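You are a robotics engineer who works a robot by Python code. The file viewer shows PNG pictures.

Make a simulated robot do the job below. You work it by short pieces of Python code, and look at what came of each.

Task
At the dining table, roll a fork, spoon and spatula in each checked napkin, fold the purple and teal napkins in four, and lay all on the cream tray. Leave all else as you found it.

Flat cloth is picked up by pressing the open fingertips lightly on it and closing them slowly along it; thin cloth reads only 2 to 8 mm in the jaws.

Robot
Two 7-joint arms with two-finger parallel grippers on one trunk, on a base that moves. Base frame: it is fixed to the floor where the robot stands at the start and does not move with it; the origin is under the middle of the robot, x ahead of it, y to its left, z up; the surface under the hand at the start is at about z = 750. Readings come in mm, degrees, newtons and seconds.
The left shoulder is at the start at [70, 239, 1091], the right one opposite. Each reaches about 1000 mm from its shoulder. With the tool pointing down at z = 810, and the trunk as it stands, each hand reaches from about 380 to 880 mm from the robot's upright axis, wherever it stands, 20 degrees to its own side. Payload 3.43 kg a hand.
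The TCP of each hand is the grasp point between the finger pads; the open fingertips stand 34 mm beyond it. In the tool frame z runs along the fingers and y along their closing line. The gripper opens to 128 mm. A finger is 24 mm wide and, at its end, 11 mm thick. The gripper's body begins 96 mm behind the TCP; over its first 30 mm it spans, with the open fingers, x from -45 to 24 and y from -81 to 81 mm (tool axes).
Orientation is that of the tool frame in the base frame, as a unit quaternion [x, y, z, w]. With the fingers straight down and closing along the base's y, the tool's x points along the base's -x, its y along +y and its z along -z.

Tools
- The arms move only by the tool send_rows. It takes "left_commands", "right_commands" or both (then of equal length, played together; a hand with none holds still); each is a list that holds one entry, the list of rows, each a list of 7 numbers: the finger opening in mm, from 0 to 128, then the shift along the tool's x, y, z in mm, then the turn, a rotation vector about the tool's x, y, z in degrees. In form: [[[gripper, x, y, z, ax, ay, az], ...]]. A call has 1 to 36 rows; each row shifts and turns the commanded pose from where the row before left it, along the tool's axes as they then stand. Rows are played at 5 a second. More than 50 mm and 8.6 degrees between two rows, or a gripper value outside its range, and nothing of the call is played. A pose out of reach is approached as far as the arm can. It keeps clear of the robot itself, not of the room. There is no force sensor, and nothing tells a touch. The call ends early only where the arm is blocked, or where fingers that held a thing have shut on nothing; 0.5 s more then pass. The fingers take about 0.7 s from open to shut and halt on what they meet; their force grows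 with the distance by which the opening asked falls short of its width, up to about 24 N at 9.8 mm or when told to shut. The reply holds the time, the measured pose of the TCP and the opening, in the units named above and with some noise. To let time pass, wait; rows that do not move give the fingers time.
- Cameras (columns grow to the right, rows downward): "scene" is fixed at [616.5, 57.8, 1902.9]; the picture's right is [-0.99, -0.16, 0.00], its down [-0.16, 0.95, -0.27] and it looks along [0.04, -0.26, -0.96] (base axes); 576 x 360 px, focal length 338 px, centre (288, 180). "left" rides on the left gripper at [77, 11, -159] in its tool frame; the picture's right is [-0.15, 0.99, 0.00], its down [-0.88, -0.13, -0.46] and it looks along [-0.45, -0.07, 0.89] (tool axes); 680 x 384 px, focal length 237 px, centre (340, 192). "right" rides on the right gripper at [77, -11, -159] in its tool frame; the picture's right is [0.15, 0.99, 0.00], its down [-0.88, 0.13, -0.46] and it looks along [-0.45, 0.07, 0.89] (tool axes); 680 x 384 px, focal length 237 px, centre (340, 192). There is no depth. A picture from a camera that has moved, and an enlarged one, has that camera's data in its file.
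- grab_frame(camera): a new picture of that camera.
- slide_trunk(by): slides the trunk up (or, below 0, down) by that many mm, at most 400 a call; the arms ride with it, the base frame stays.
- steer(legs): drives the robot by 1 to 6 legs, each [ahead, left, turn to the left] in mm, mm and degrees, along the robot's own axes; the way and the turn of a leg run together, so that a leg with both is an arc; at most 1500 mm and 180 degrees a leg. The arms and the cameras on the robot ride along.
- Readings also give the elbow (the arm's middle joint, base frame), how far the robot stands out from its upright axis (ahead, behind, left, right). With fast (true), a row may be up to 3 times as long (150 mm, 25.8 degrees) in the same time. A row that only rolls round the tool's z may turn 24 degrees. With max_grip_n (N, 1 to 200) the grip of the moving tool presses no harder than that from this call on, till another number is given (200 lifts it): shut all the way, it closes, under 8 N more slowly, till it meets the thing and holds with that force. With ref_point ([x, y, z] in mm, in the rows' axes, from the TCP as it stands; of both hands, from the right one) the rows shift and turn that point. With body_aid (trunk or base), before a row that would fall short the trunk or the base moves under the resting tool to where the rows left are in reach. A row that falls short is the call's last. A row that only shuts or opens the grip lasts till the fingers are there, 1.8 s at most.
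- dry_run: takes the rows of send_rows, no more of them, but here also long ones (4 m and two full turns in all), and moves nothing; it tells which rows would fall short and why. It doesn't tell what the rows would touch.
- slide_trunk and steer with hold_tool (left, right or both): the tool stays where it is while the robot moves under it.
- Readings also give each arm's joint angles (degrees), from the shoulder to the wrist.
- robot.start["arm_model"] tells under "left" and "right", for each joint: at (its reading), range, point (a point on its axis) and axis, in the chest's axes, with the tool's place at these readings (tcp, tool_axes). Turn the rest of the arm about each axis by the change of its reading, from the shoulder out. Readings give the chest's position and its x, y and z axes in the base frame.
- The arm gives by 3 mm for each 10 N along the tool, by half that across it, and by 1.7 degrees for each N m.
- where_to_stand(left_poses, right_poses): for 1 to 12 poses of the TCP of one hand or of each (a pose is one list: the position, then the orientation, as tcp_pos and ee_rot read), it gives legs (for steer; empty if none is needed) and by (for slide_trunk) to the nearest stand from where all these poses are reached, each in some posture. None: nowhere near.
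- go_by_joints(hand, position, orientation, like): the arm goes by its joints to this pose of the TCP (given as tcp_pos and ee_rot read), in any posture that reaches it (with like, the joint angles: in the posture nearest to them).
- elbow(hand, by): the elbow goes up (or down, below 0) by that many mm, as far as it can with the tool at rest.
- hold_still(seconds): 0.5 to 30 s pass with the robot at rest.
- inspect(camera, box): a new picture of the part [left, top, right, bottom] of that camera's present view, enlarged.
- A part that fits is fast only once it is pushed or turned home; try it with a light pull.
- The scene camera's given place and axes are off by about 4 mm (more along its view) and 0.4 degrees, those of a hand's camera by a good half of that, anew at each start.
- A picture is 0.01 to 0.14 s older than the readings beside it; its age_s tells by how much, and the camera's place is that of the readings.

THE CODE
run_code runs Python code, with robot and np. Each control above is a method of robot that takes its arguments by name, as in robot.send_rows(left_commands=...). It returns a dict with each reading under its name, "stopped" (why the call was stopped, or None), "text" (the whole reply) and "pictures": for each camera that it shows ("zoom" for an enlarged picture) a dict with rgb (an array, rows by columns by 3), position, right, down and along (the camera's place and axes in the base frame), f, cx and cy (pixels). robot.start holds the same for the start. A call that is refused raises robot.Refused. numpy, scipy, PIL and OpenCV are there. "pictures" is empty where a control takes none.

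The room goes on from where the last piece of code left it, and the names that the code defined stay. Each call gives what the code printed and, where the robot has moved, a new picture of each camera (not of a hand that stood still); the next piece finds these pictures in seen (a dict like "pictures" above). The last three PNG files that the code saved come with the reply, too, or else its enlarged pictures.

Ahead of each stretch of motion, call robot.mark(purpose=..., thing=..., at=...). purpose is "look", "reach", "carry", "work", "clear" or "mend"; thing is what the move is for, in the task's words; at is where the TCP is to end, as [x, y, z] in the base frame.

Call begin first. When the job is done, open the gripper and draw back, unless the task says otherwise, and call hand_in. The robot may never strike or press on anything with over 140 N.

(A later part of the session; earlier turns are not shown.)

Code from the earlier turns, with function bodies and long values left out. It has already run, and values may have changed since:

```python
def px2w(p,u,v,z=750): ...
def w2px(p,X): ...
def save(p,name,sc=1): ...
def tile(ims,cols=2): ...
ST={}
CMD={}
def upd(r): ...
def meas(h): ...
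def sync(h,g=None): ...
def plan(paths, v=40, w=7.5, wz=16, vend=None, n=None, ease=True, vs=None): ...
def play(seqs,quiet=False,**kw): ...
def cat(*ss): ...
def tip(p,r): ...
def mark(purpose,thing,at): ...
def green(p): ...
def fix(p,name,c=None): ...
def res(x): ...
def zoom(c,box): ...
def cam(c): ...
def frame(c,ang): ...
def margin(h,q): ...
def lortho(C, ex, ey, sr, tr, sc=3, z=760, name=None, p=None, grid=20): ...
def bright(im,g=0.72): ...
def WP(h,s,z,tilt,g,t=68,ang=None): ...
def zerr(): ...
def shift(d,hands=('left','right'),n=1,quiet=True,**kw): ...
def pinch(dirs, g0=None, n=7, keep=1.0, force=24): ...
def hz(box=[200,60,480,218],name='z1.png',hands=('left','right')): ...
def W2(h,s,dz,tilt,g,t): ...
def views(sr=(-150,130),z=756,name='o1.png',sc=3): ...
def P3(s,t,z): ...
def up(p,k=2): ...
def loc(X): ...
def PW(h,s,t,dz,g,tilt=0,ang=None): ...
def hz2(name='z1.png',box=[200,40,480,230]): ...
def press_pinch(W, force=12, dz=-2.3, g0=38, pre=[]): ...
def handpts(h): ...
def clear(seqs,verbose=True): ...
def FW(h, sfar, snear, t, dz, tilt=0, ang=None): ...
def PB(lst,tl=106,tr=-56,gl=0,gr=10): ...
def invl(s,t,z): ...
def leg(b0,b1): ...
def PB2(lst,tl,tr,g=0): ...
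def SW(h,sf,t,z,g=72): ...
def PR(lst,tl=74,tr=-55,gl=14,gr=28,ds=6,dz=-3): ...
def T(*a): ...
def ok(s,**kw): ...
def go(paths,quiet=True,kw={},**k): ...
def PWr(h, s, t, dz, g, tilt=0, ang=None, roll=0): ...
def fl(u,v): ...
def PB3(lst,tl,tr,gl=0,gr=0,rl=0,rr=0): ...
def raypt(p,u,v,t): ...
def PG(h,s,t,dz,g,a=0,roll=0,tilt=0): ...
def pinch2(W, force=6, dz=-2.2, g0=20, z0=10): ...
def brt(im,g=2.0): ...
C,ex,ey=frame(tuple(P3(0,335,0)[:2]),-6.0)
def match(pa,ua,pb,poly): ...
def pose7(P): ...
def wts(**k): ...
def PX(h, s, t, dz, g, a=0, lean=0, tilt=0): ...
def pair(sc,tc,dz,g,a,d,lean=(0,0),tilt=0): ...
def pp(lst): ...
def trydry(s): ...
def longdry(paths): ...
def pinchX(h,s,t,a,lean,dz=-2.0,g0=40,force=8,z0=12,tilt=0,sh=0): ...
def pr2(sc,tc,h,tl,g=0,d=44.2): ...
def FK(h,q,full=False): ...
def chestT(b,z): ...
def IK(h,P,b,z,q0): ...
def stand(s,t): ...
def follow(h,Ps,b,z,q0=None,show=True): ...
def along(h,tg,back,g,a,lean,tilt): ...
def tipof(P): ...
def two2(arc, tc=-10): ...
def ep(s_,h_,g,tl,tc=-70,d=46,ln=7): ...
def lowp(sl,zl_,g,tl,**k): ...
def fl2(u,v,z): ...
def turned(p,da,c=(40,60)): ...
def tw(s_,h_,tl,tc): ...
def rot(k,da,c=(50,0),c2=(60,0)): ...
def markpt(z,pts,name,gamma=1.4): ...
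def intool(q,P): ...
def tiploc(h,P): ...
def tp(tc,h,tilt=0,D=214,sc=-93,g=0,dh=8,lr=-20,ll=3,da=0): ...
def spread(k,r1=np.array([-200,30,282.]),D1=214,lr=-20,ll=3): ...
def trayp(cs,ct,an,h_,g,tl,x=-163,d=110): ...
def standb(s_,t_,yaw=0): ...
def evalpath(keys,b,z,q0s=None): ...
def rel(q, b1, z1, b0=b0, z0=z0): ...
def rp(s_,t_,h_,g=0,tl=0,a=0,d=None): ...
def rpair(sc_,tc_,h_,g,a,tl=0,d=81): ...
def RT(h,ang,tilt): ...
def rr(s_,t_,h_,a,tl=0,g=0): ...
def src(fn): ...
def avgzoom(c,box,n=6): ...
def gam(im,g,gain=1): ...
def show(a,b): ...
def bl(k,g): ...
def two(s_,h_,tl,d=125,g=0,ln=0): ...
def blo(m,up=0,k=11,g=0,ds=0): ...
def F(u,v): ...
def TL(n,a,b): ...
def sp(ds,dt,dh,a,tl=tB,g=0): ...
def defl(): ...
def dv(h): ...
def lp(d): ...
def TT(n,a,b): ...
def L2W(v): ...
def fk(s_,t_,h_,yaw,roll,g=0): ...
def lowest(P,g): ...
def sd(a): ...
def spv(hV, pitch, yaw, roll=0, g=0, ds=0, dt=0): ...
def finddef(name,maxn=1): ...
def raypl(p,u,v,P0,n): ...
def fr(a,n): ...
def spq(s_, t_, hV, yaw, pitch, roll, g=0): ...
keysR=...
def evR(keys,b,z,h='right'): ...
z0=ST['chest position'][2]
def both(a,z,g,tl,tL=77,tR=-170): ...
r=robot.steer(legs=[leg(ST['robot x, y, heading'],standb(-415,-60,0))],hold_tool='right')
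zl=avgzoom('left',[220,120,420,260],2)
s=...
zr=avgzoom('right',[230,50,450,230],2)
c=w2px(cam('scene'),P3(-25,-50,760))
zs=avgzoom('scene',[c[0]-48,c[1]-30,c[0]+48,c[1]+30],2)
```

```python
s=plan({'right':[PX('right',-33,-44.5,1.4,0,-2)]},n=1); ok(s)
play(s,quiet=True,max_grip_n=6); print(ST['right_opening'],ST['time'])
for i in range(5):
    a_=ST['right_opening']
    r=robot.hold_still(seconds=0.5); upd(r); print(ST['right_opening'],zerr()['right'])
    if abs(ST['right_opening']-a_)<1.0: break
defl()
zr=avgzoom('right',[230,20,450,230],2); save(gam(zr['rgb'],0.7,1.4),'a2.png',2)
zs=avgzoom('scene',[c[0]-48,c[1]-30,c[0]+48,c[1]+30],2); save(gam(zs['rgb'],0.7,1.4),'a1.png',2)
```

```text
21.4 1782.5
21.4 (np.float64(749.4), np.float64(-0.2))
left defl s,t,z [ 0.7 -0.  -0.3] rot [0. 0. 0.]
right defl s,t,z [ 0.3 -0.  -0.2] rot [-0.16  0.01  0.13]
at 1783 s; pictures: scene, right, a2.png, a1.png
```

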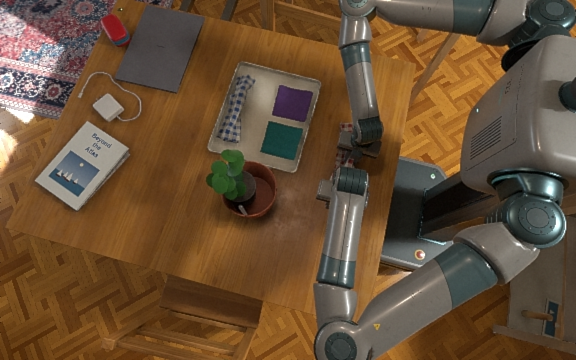

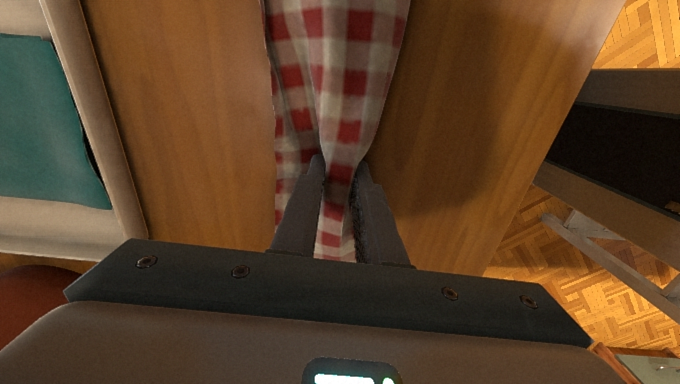

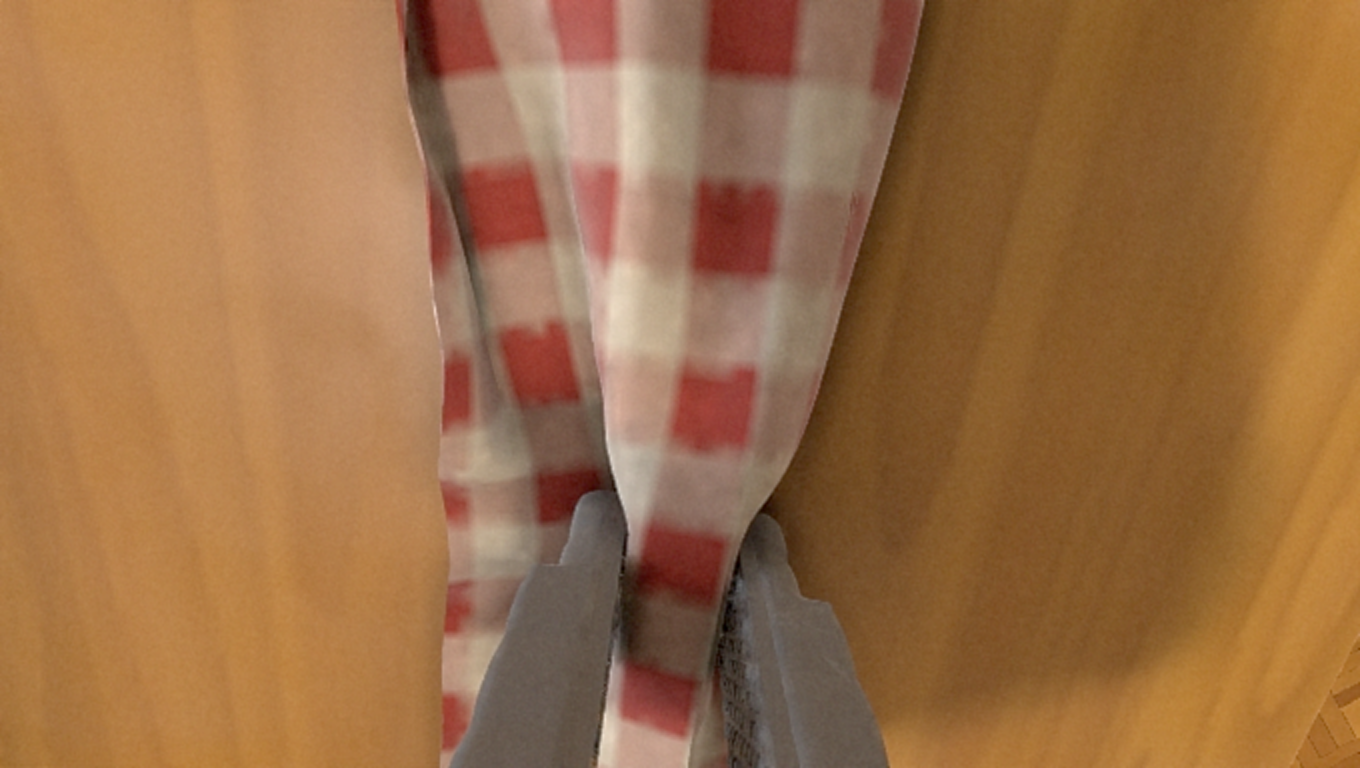

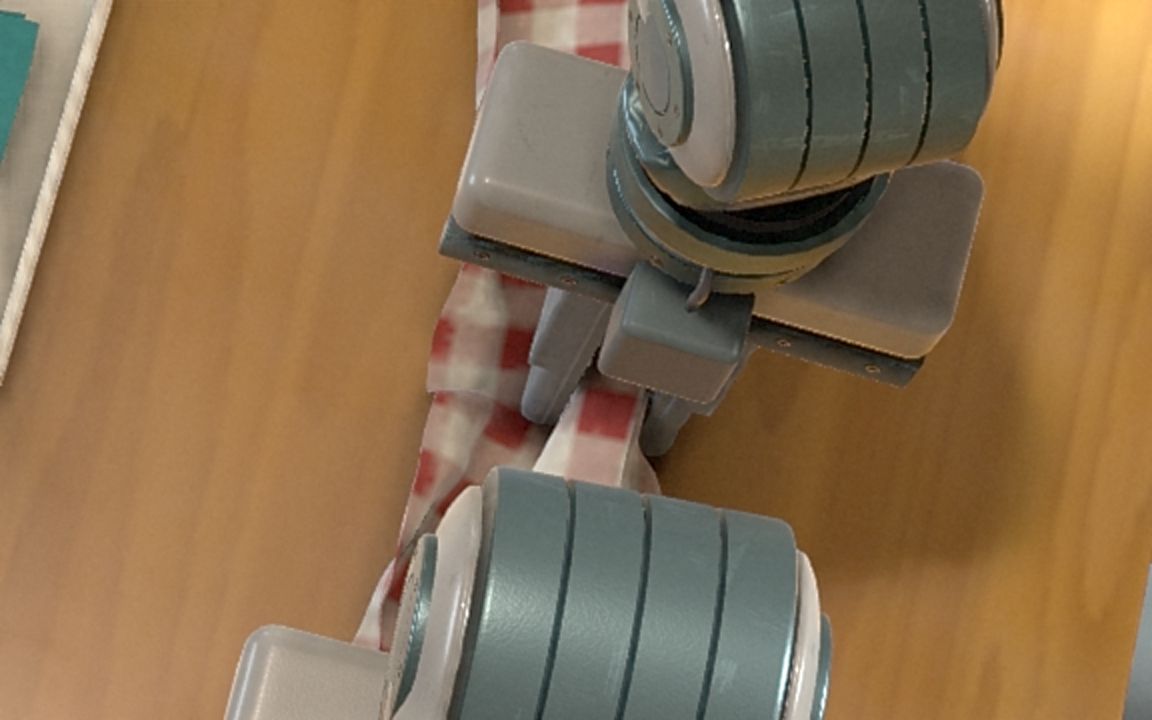

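```python
zl0=avgzoom('left',[300,170,390,255],2); pr0=cam('right')
s=plan({'right':[PX('right',-32,-45,9,0,-2),PX('right',-24,-48,27,0,-2)]},vs=[5,9]); ok(s)
mark('carry','red checked napkin',PX('right',346,-125,6,0,4)[0])
play(s,quiet=True); print(ST['right_opening'],zerr()['right'])
zr=avgzoom('right',[190,0,490,255],2); save(gam(zr['rgb'],0.7,1.4),'a2.png',2)
zl=avgzoom('left',[300,170,390,255],2); save(tile([gam(zl0['rgb'],0.7,1.4),gam(zl['rgb'],0.7,1.4)]),'a3.png')
zs=avgzoom('scene',[c[0]-48,c[1]-34,c[0]+48,c[1]+26],2); save(gam(zs['rgb'],0.7,1.4),'a1.png',2)
```

```text
21.4 (np.float64(774.2), np.float64(-1.0))
at 1785 s; pictures: scene, right, a2.png, a3.png, a1.png
```

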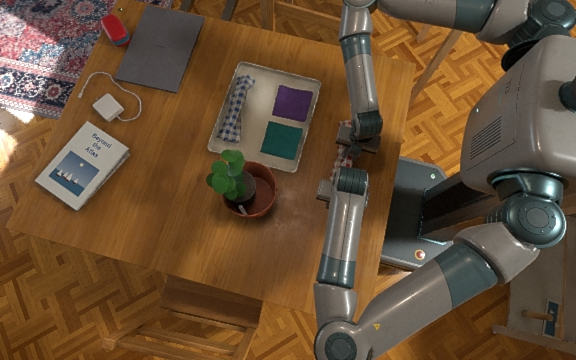

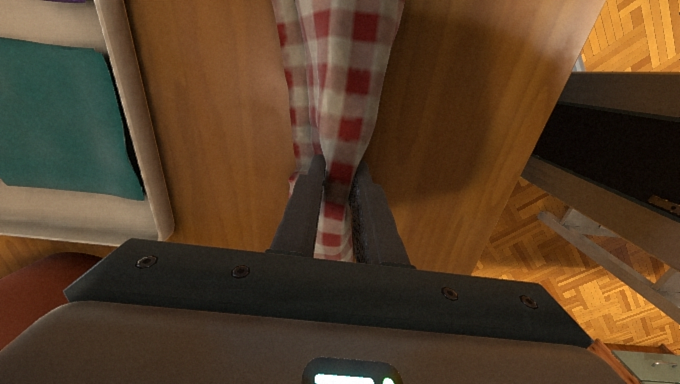

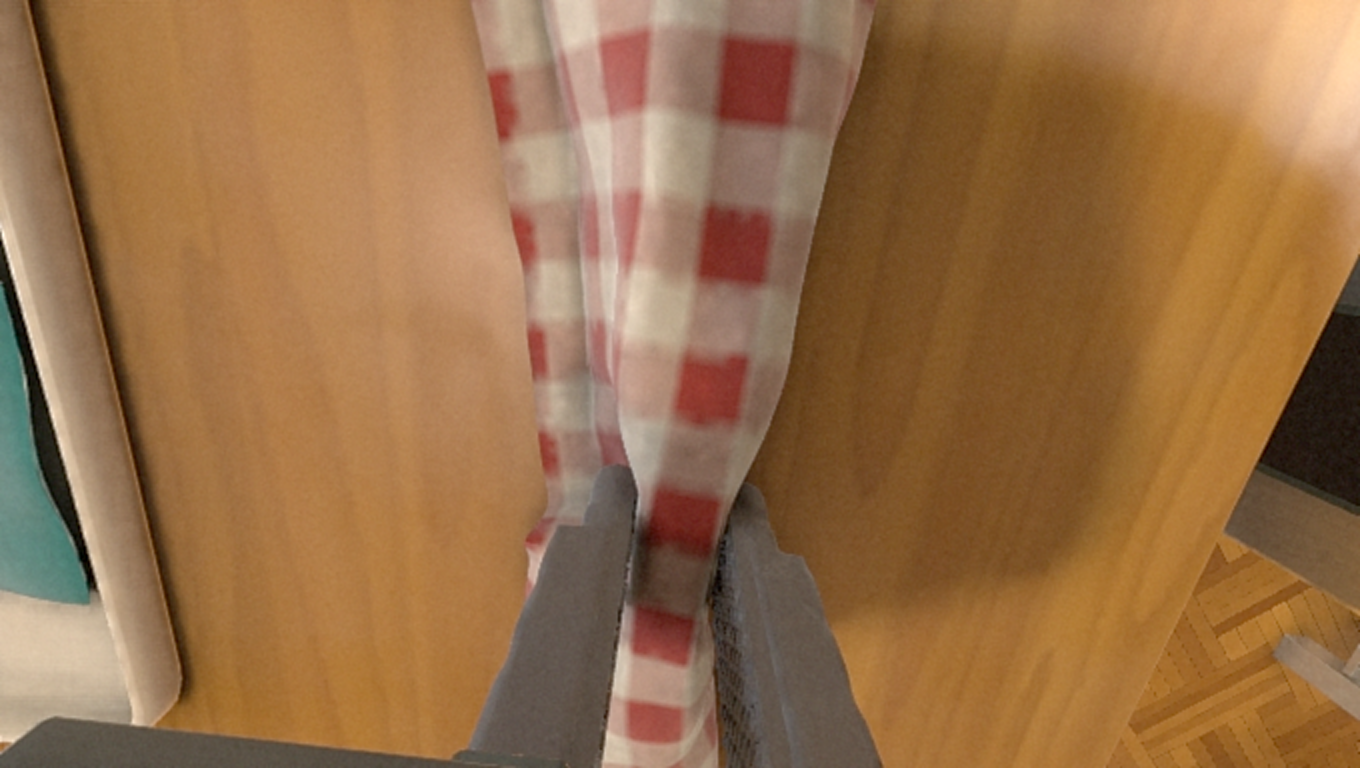

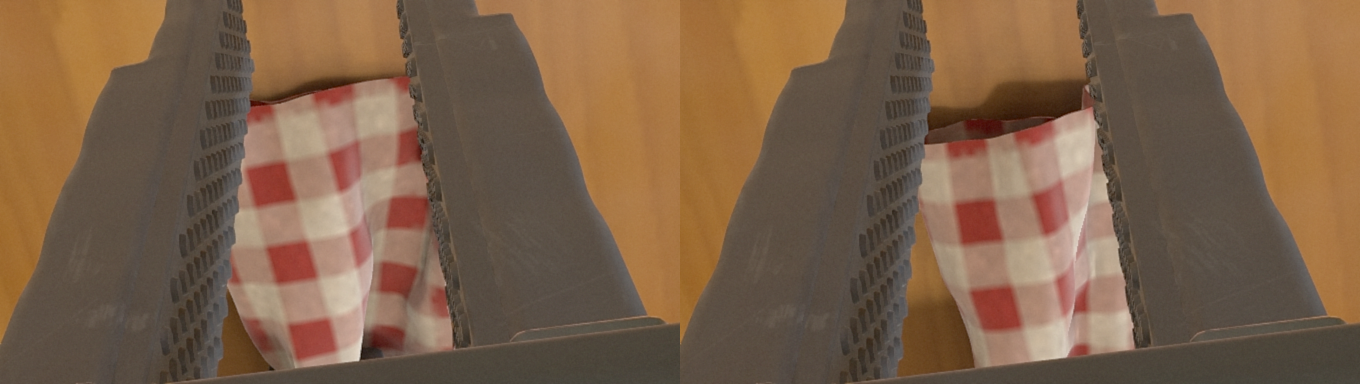

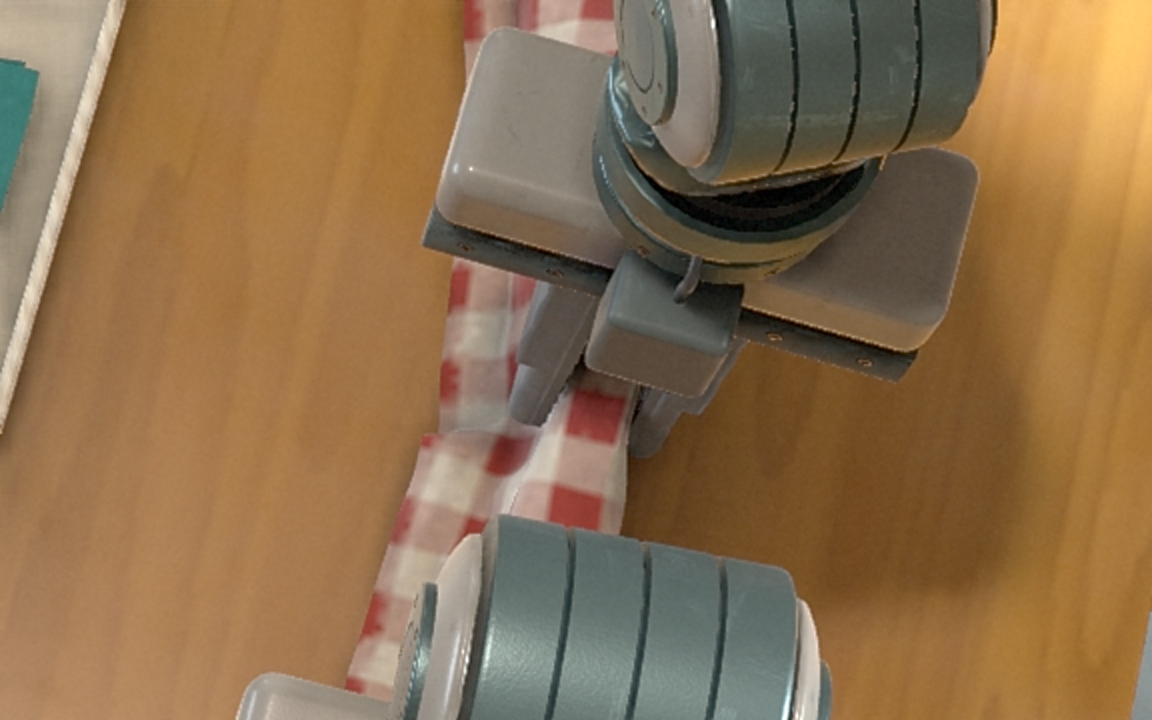

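```python
s=plan({'right':[PX('right',-5,-60,52,0,-1),PX('right',60,-100,86,0,1)]},vs=[14,20]); ok(s)
play(s,quiet=True); print(ST['right_opening'],zerr()['right'])
zr=avgzoom('right',[190,0,490,255],2); save(gam(zr['rgb'],0.7,1.4),'a2.png',2)
zl=avgzoom('left',[330,170,450,255],2); save(gam(zl['rgb'],0.7,1.4),'a3.png',2)
c=w2px(cam('scene'),P3(60,-100,830))
zs=avgzoom('scene',[c[0]-80,c[1]-50,c[0]+80,c[1]+50],2); save(gam(zs['rgb'],0.7,1.4),'a1.png',2)
```

```text
21.4 (np.float64(833.9), np.float64(-0.3))
at 1787 s; pictures: scene, right, a2.png, a3.png, a1.png
```

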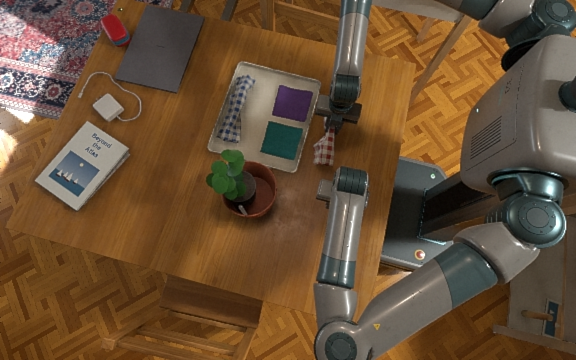

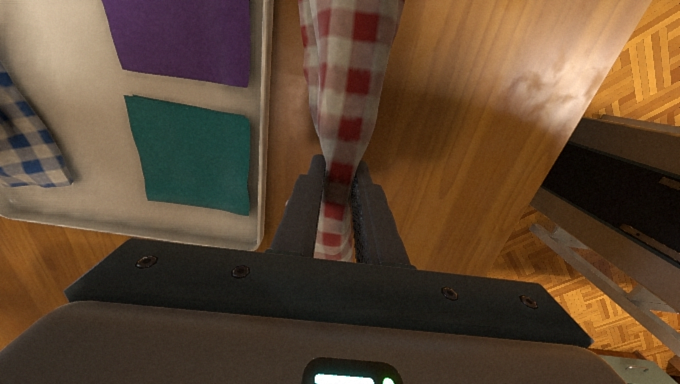

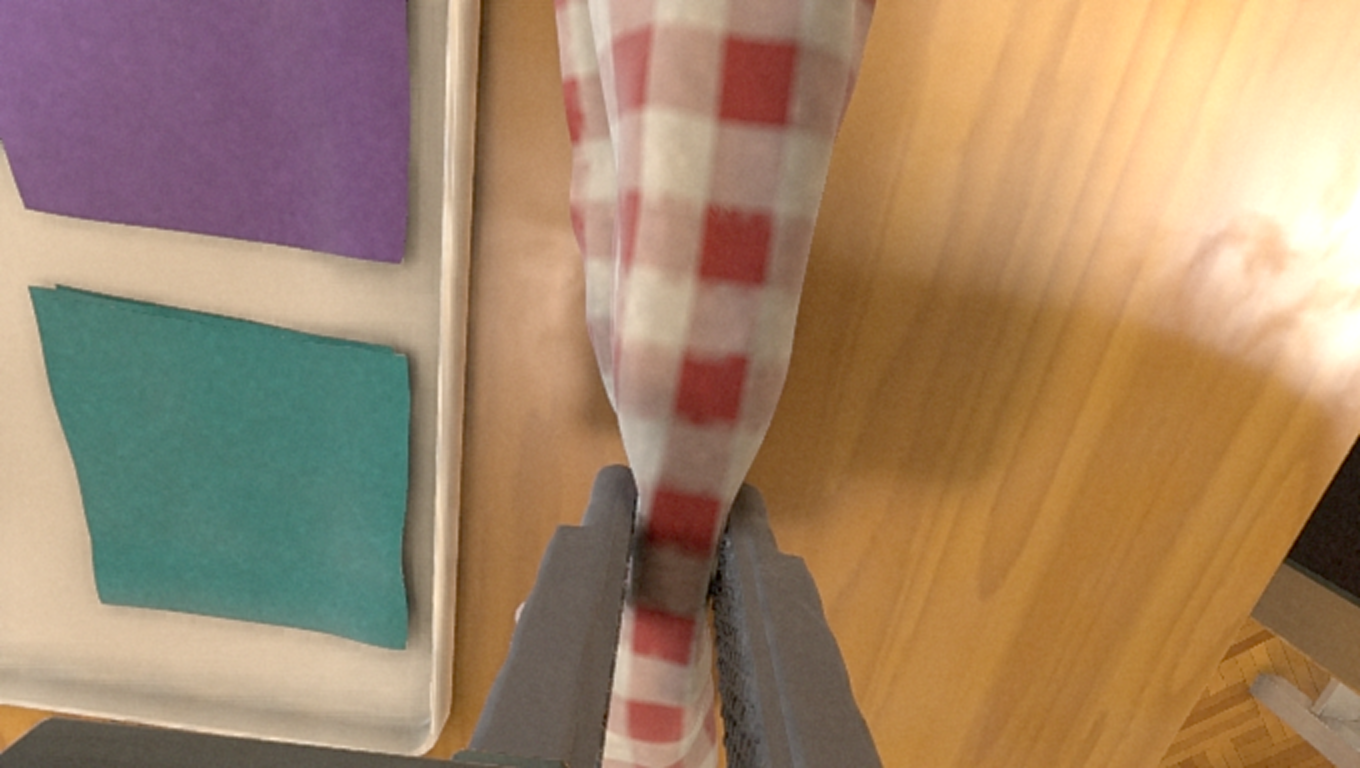

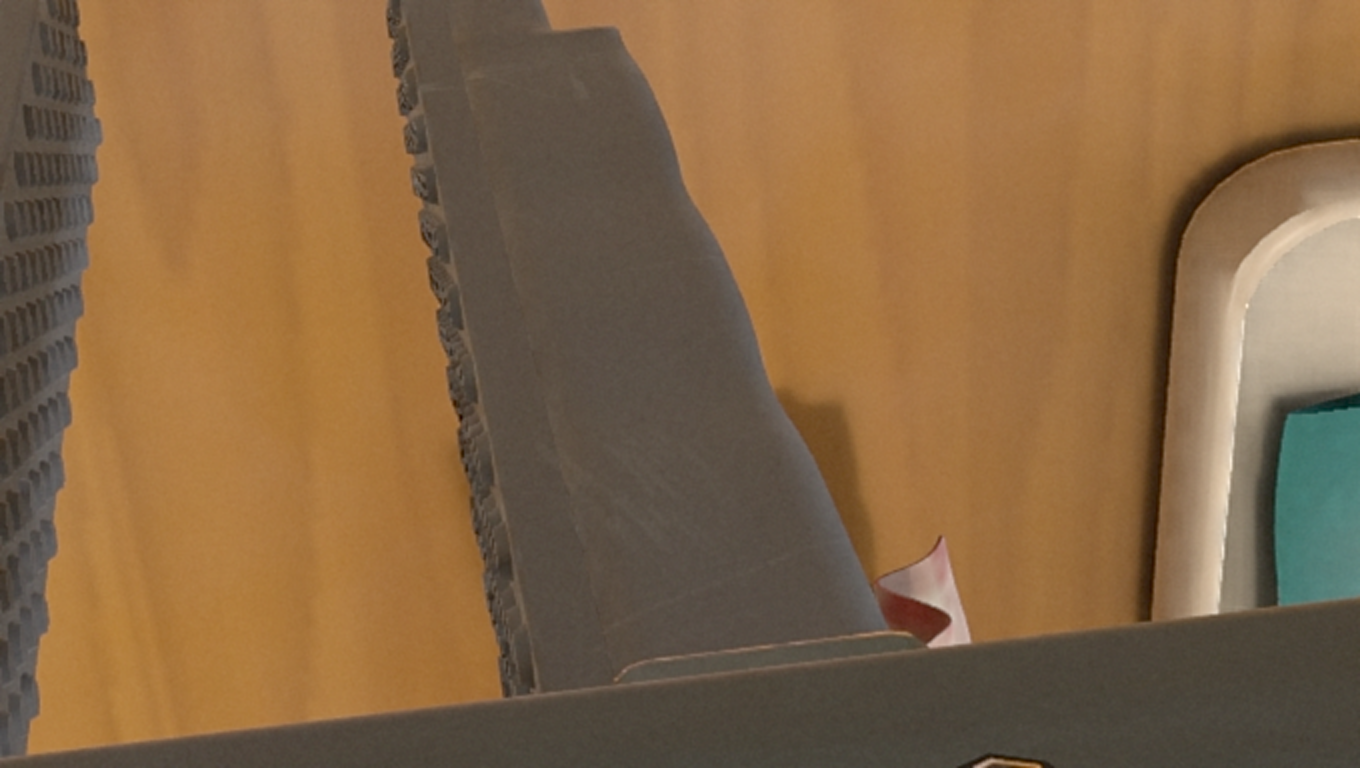

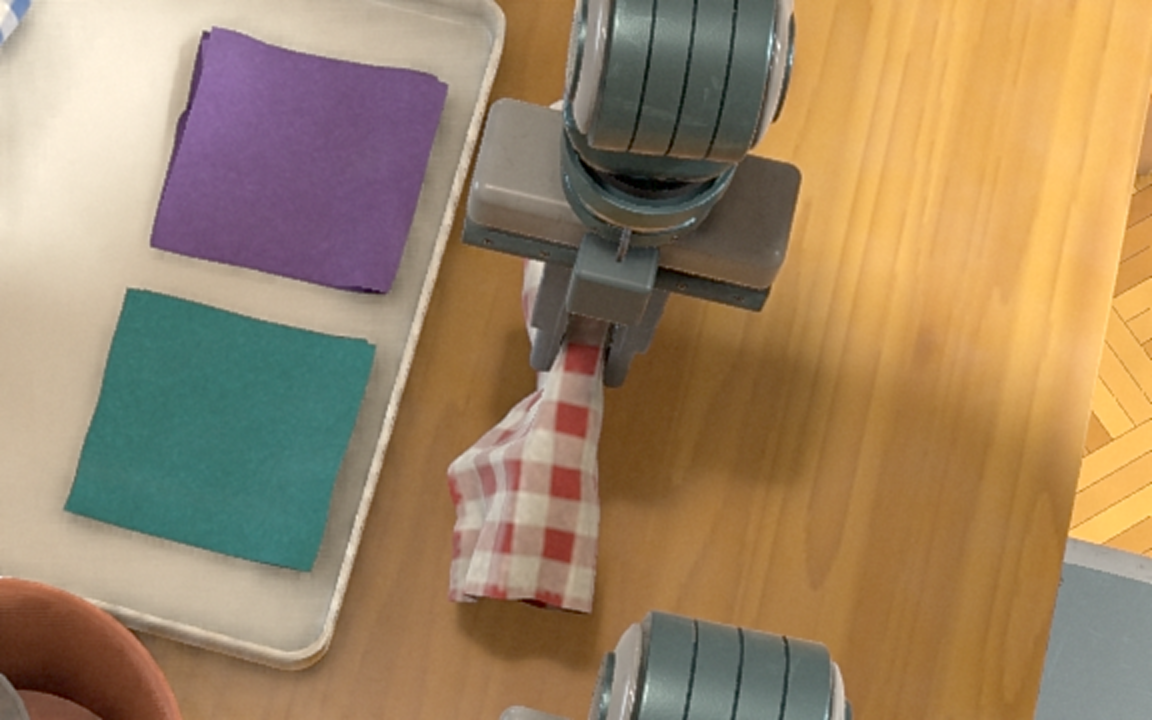

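```python
TL('left tail corner',(452,600),(940,537)); TT('flare',(448,470),(516,612))
for z in (800,815,830): print(z,loc(px2w(zs,592/2,610/2,z)),loc(px2w(zs,541/2,385/2,z)),loc(px2w(zs,524/2,300/2,z)),loc(px2w(zr,572/2,190/2,z)))
print(loc(tipof(meas('right'))))
```

```text
left tail corner [89.2 20.7 43.1] [0.6 0.6]
flare [107.3 -40.5  52.3] [0.7 0.7]
800 [22.9  9.9 50. ] [ 73.5 -96.5  50. ] [  92.3 -138.5   50. ] [ 101.8 -175.6   50. ]
815 [23.6 15.2 65. ] [ 73.6 -89.8  65. ] [  92.1 -131.2   65. ] [  99.8 -175.6   65. ]
830 [24.4 20.5 80. ] [ 73.6 -83.   80. ] [  91.9 -123.9   80. ] [  97.7 -175.6   80. ]
[  60.2 -100.    83.9]
at 1787 s; pictures: none, as the robot has not moved
```

```python
s=plan({'right':[PX('right',130,-116,90,0,2,5),PX('right',210,-124,80,0,3,6),PX('right',264,-125,57,0,4,6),PX('right',299,-125,39,0,4,5)]},vs=[22,24,18,12]); ok(s); clear(s)
mark('carry','red checked napkin',PX('right',348,-125,8,0,4)[0])
play(s,quiet=True); print(ST['right_opening'],zerr()['right'])
zr=avgzoom('right',[190,0,490,255],2); save(gam(zr['rgb'],0.9,1.1),'a2.png',2)
c=w2px(cam('scene'),P3(320,-110,770))
zs=avgzoom('scene',[c[0]-72,c[1]-45,c[0]+72,c[1]+45],2); save(gam(zs['rgb'],0.8,1.2),'a1.png',2)
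```

```text
{'right': {'pot': 184, 'leaves': 188, 'body_z': 164}}
21.4 (np.float64(786.7), np.float64(-0.4))
at 1791 s; pictures: scene, right, a2.png, a1.png
```

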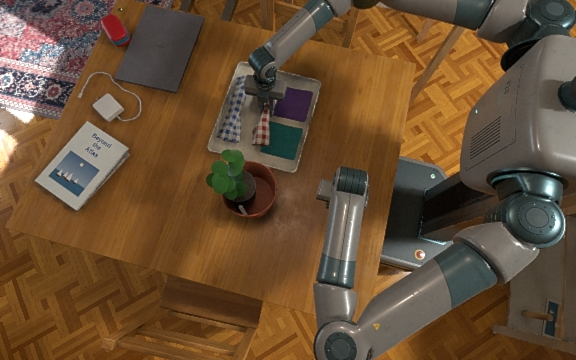

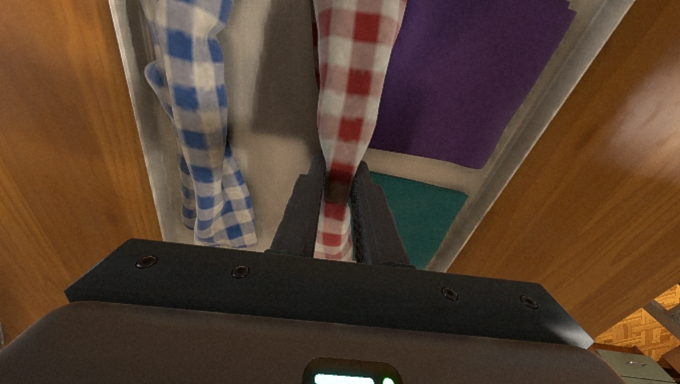

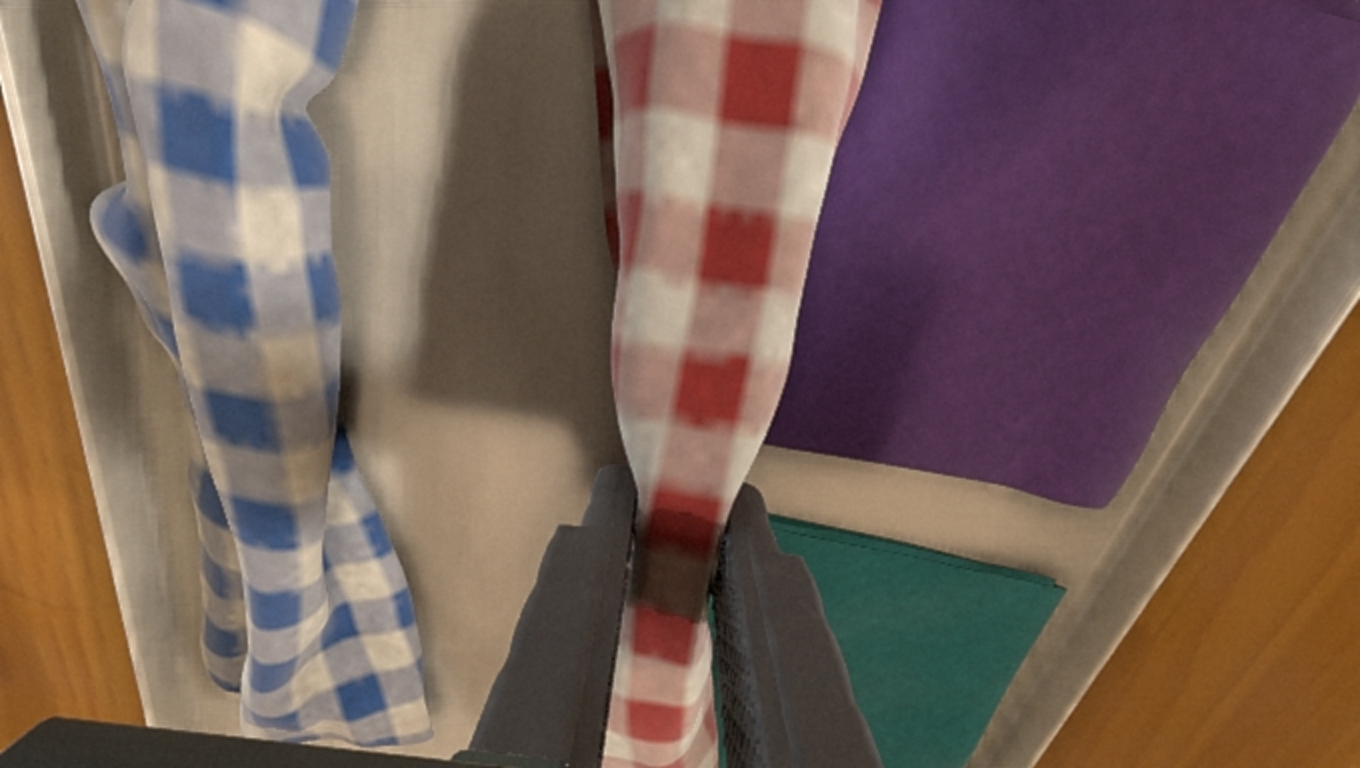

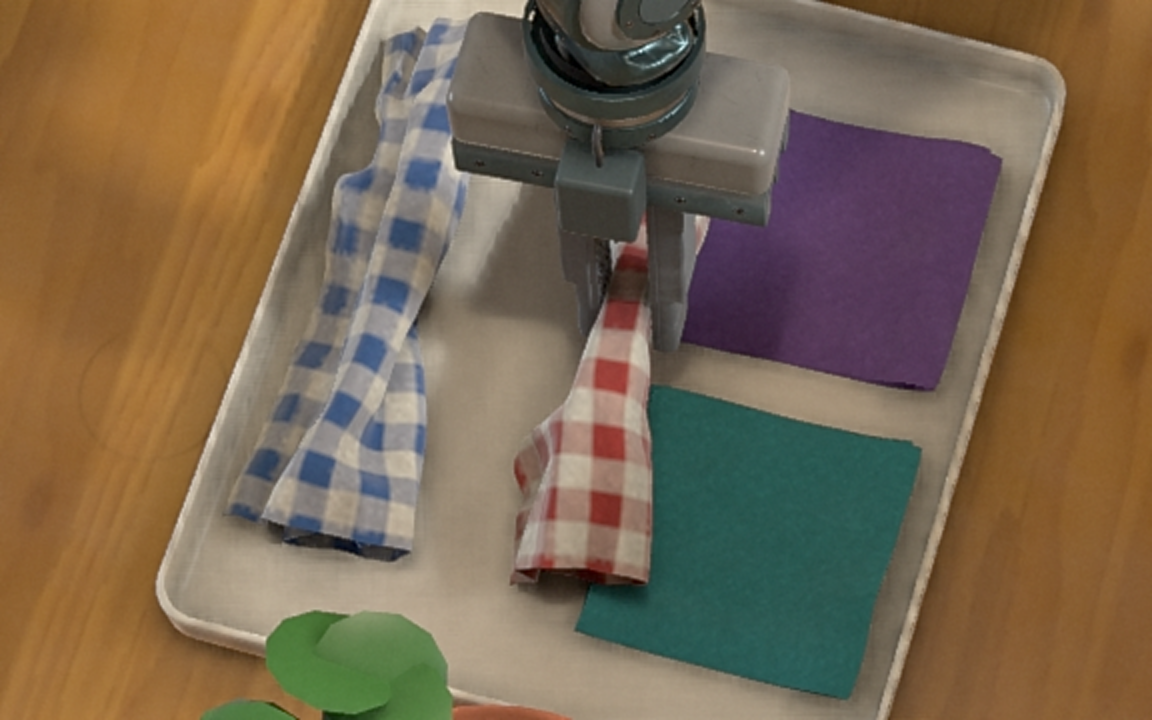

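```python
s=plan({'right':[PX('right',322,-125,27,0,3.5,4),PX('right',343,-125,16,0,3,3)]},vs=[9,7]); ok(s)
play(s,quiet=True); print(ST['right_opening'],zerr()['right'])
zr=avgzoom('right',[190,0,490,255],2); save(gam(zr['rgb'],0.9,1.1),'a2.png',2)
zs=avgzoom('scene',[c[0]-72,c[1]-45,c[0]+72,c[1]+45],2); save(gam(zs['rgb'],0.8,1.2),'a1.png',2)
```

```text
21.4 (np.float64(763.5), np.float64(-0.7))
at 1794 s; pictures: scene, right, a2.png, a1.png
```

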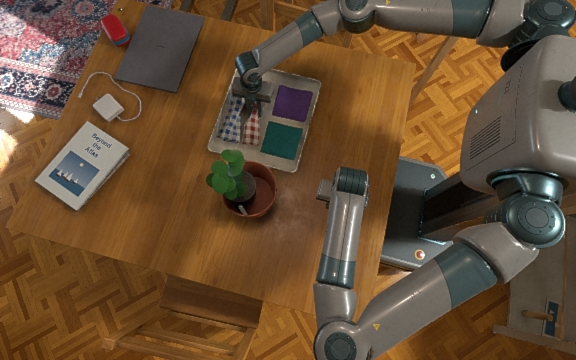

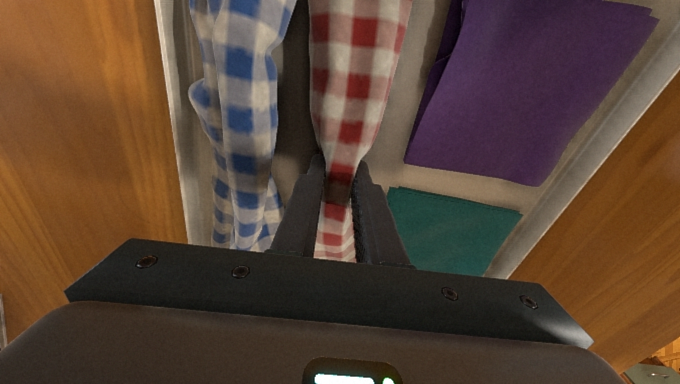

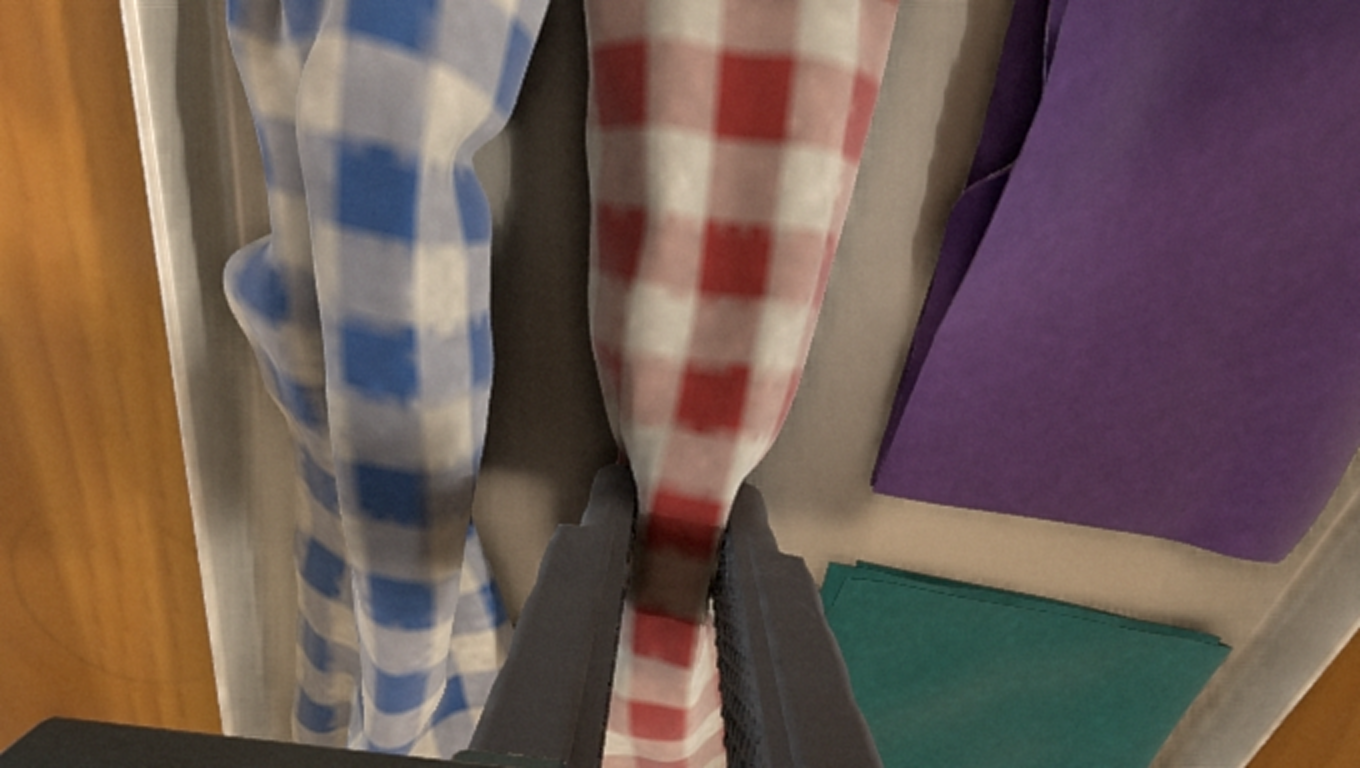

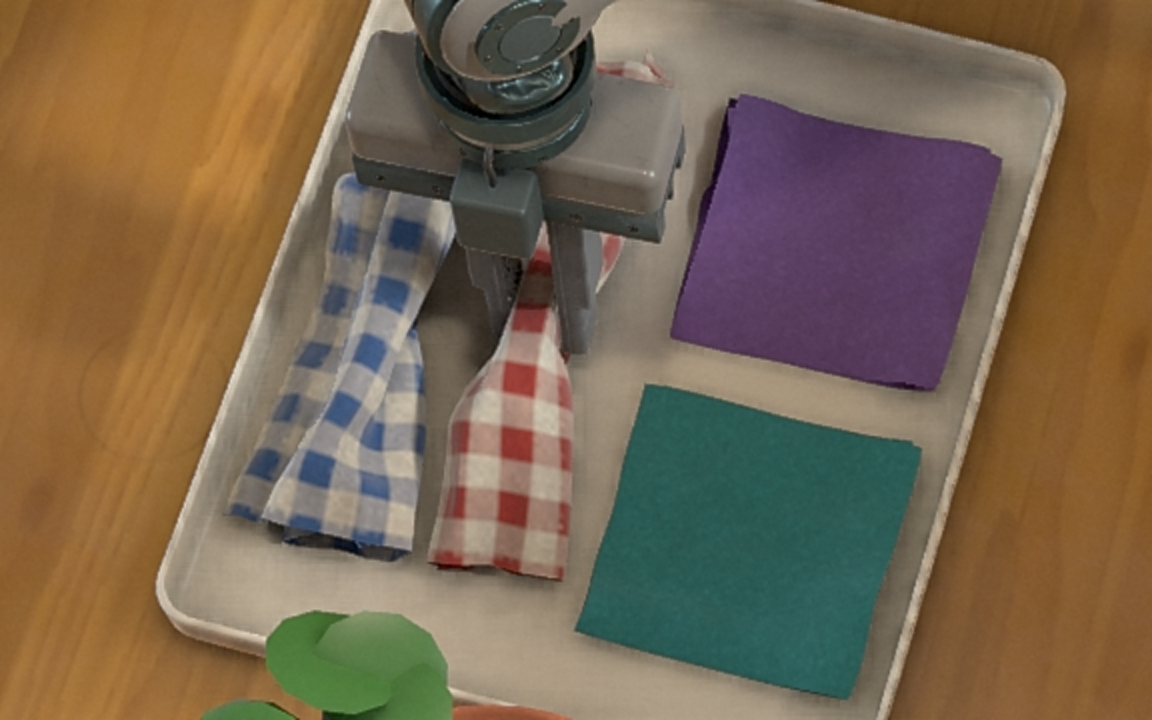

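```python
s=plan({'right':[PX('right',346,-125,10.5,0,3,2)]},v=3); ok(s)
play(s,quiet=True); print(ST['right_opening'],zerr()['right'])
s={'right':[PX('right',346,-125,10.5,g,3,2) for g in (24,28,33,38,44)]}
mark('clear','red checked napkin',PX('right',340,-128,90,46,3)[0])
play(ok(s),quiet=True); print(ST['right_opening'],zerr()['right'])
zr=avgzoom('right',[190,0,490,255],2); save(gam(zr['rgb'],0.9,1.1),'a2.png',2)
zs=avgzoom('scene',[c[0]-72,c[1]-45,c[0]+72,c[1]+45],2); save(gam(zs['rgb'],0.8,1.2),'a1.png',2)
```

```text
21.4 (np.float64(758.5), np.float64(-0.2))
44.6 (np.float64(757.8), np.float64(-0.9))
at 1797 s; pictures: scene, right, a2.png, a1.png
```

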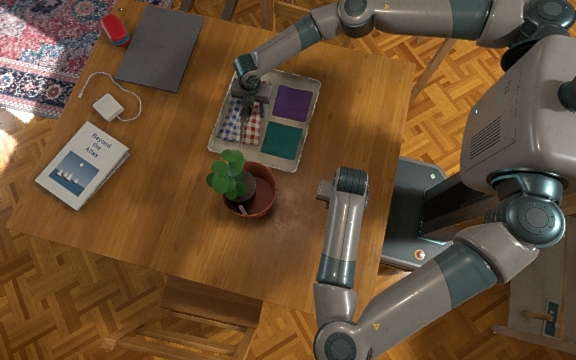

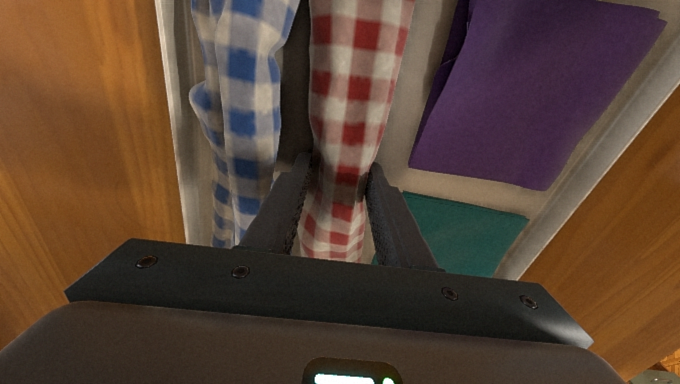

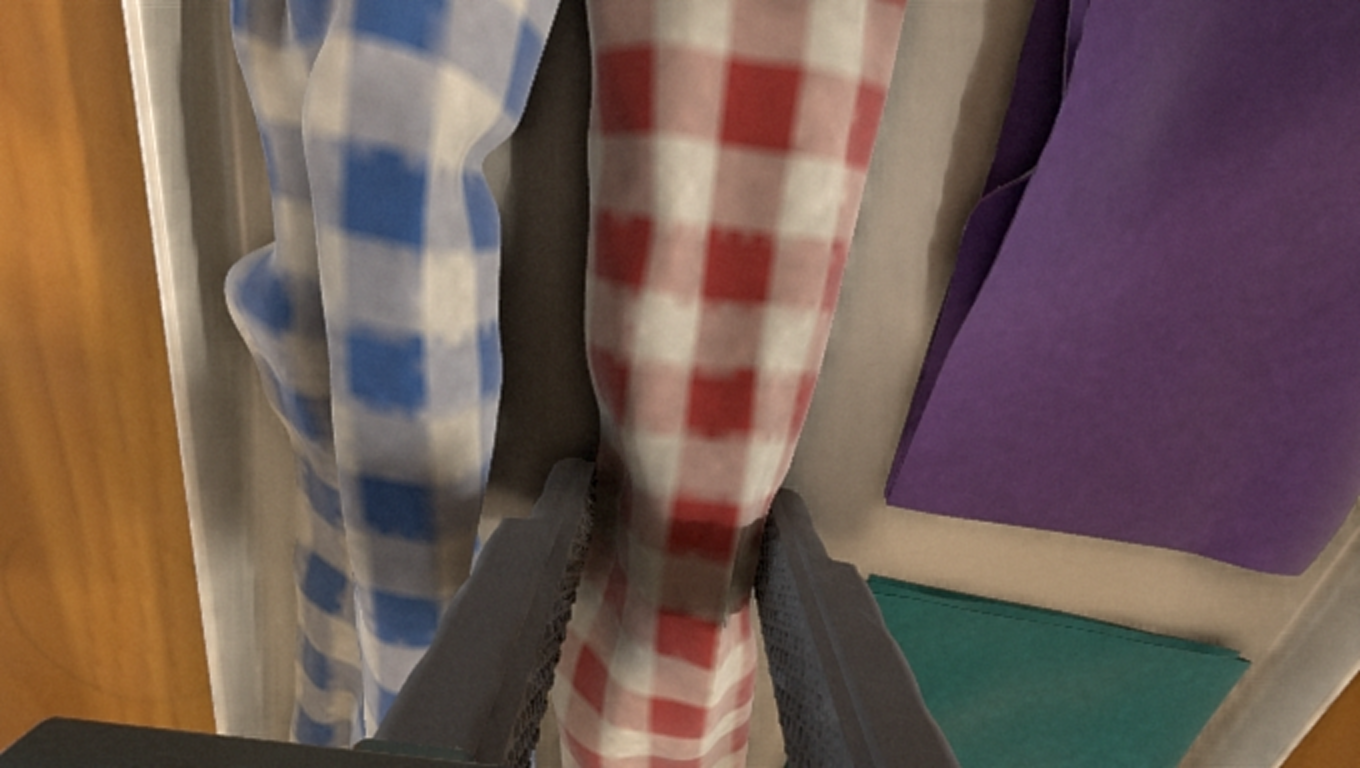

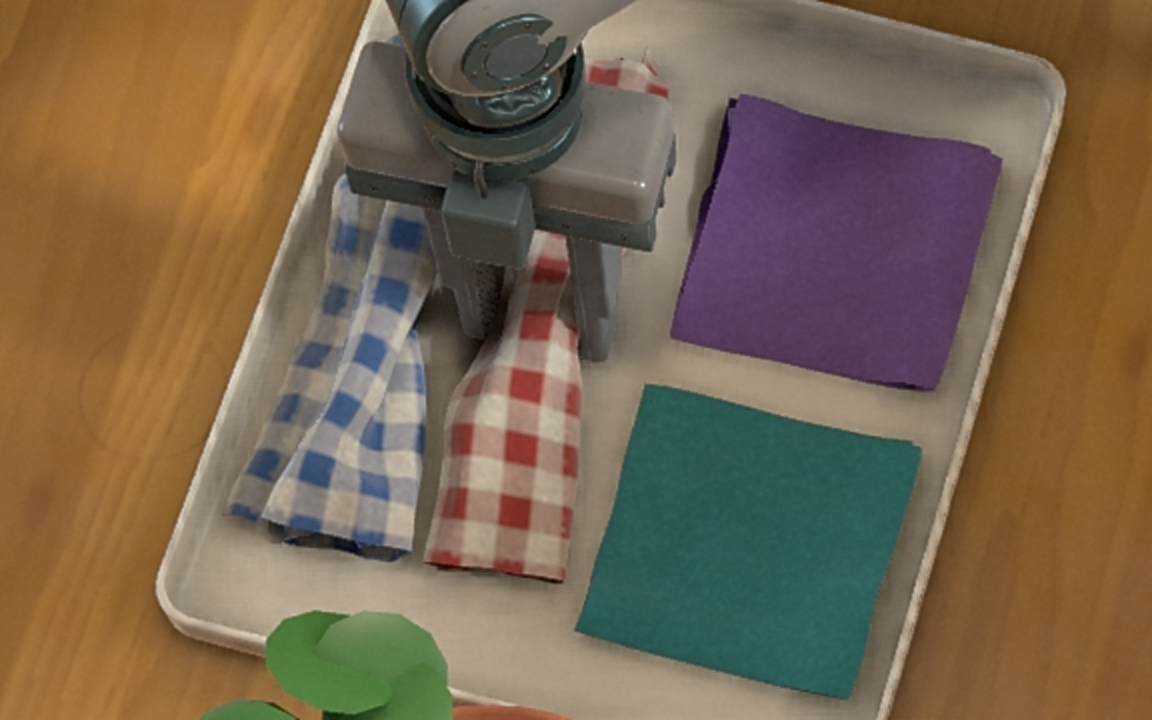

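```python
s=plan({'right':[PX('right',346,-125,24,53,3,2),PX('right',342,-127,70,56,3,2),PX('right',290,-165,130,60,2,2)]},vs=[8,18,28]); ok(s); clear(s)
play(s,quiet=True,max_grip_n=200)
pr=cam('right'); save(gam(pr['rgb'],0.9,1.1),'a3.png',2)
zr=avgzoom('right',[200,60,440,255],3); save(gam(zr['rgb'],0.85,1.15),'a2.png',2)
s=plan({'right':[PX('right',170,-235,160,70,0),PX('right',20,-290,170,80,0)]},vs=[34,34]); ok(s)
mark('clear','red checked napkin',s['right'][-1][0])
play(s,quiet=True)
im=lortho(C,ex,ey,(130,480),(-330,80),3,760,'o1.png')
```

```text
{'right': {'pot': 177, 'leaves': 186, 'body_z': 142}}
at 1803 s; pictures: scene, right, a3.png, a2.png, o1.png
```

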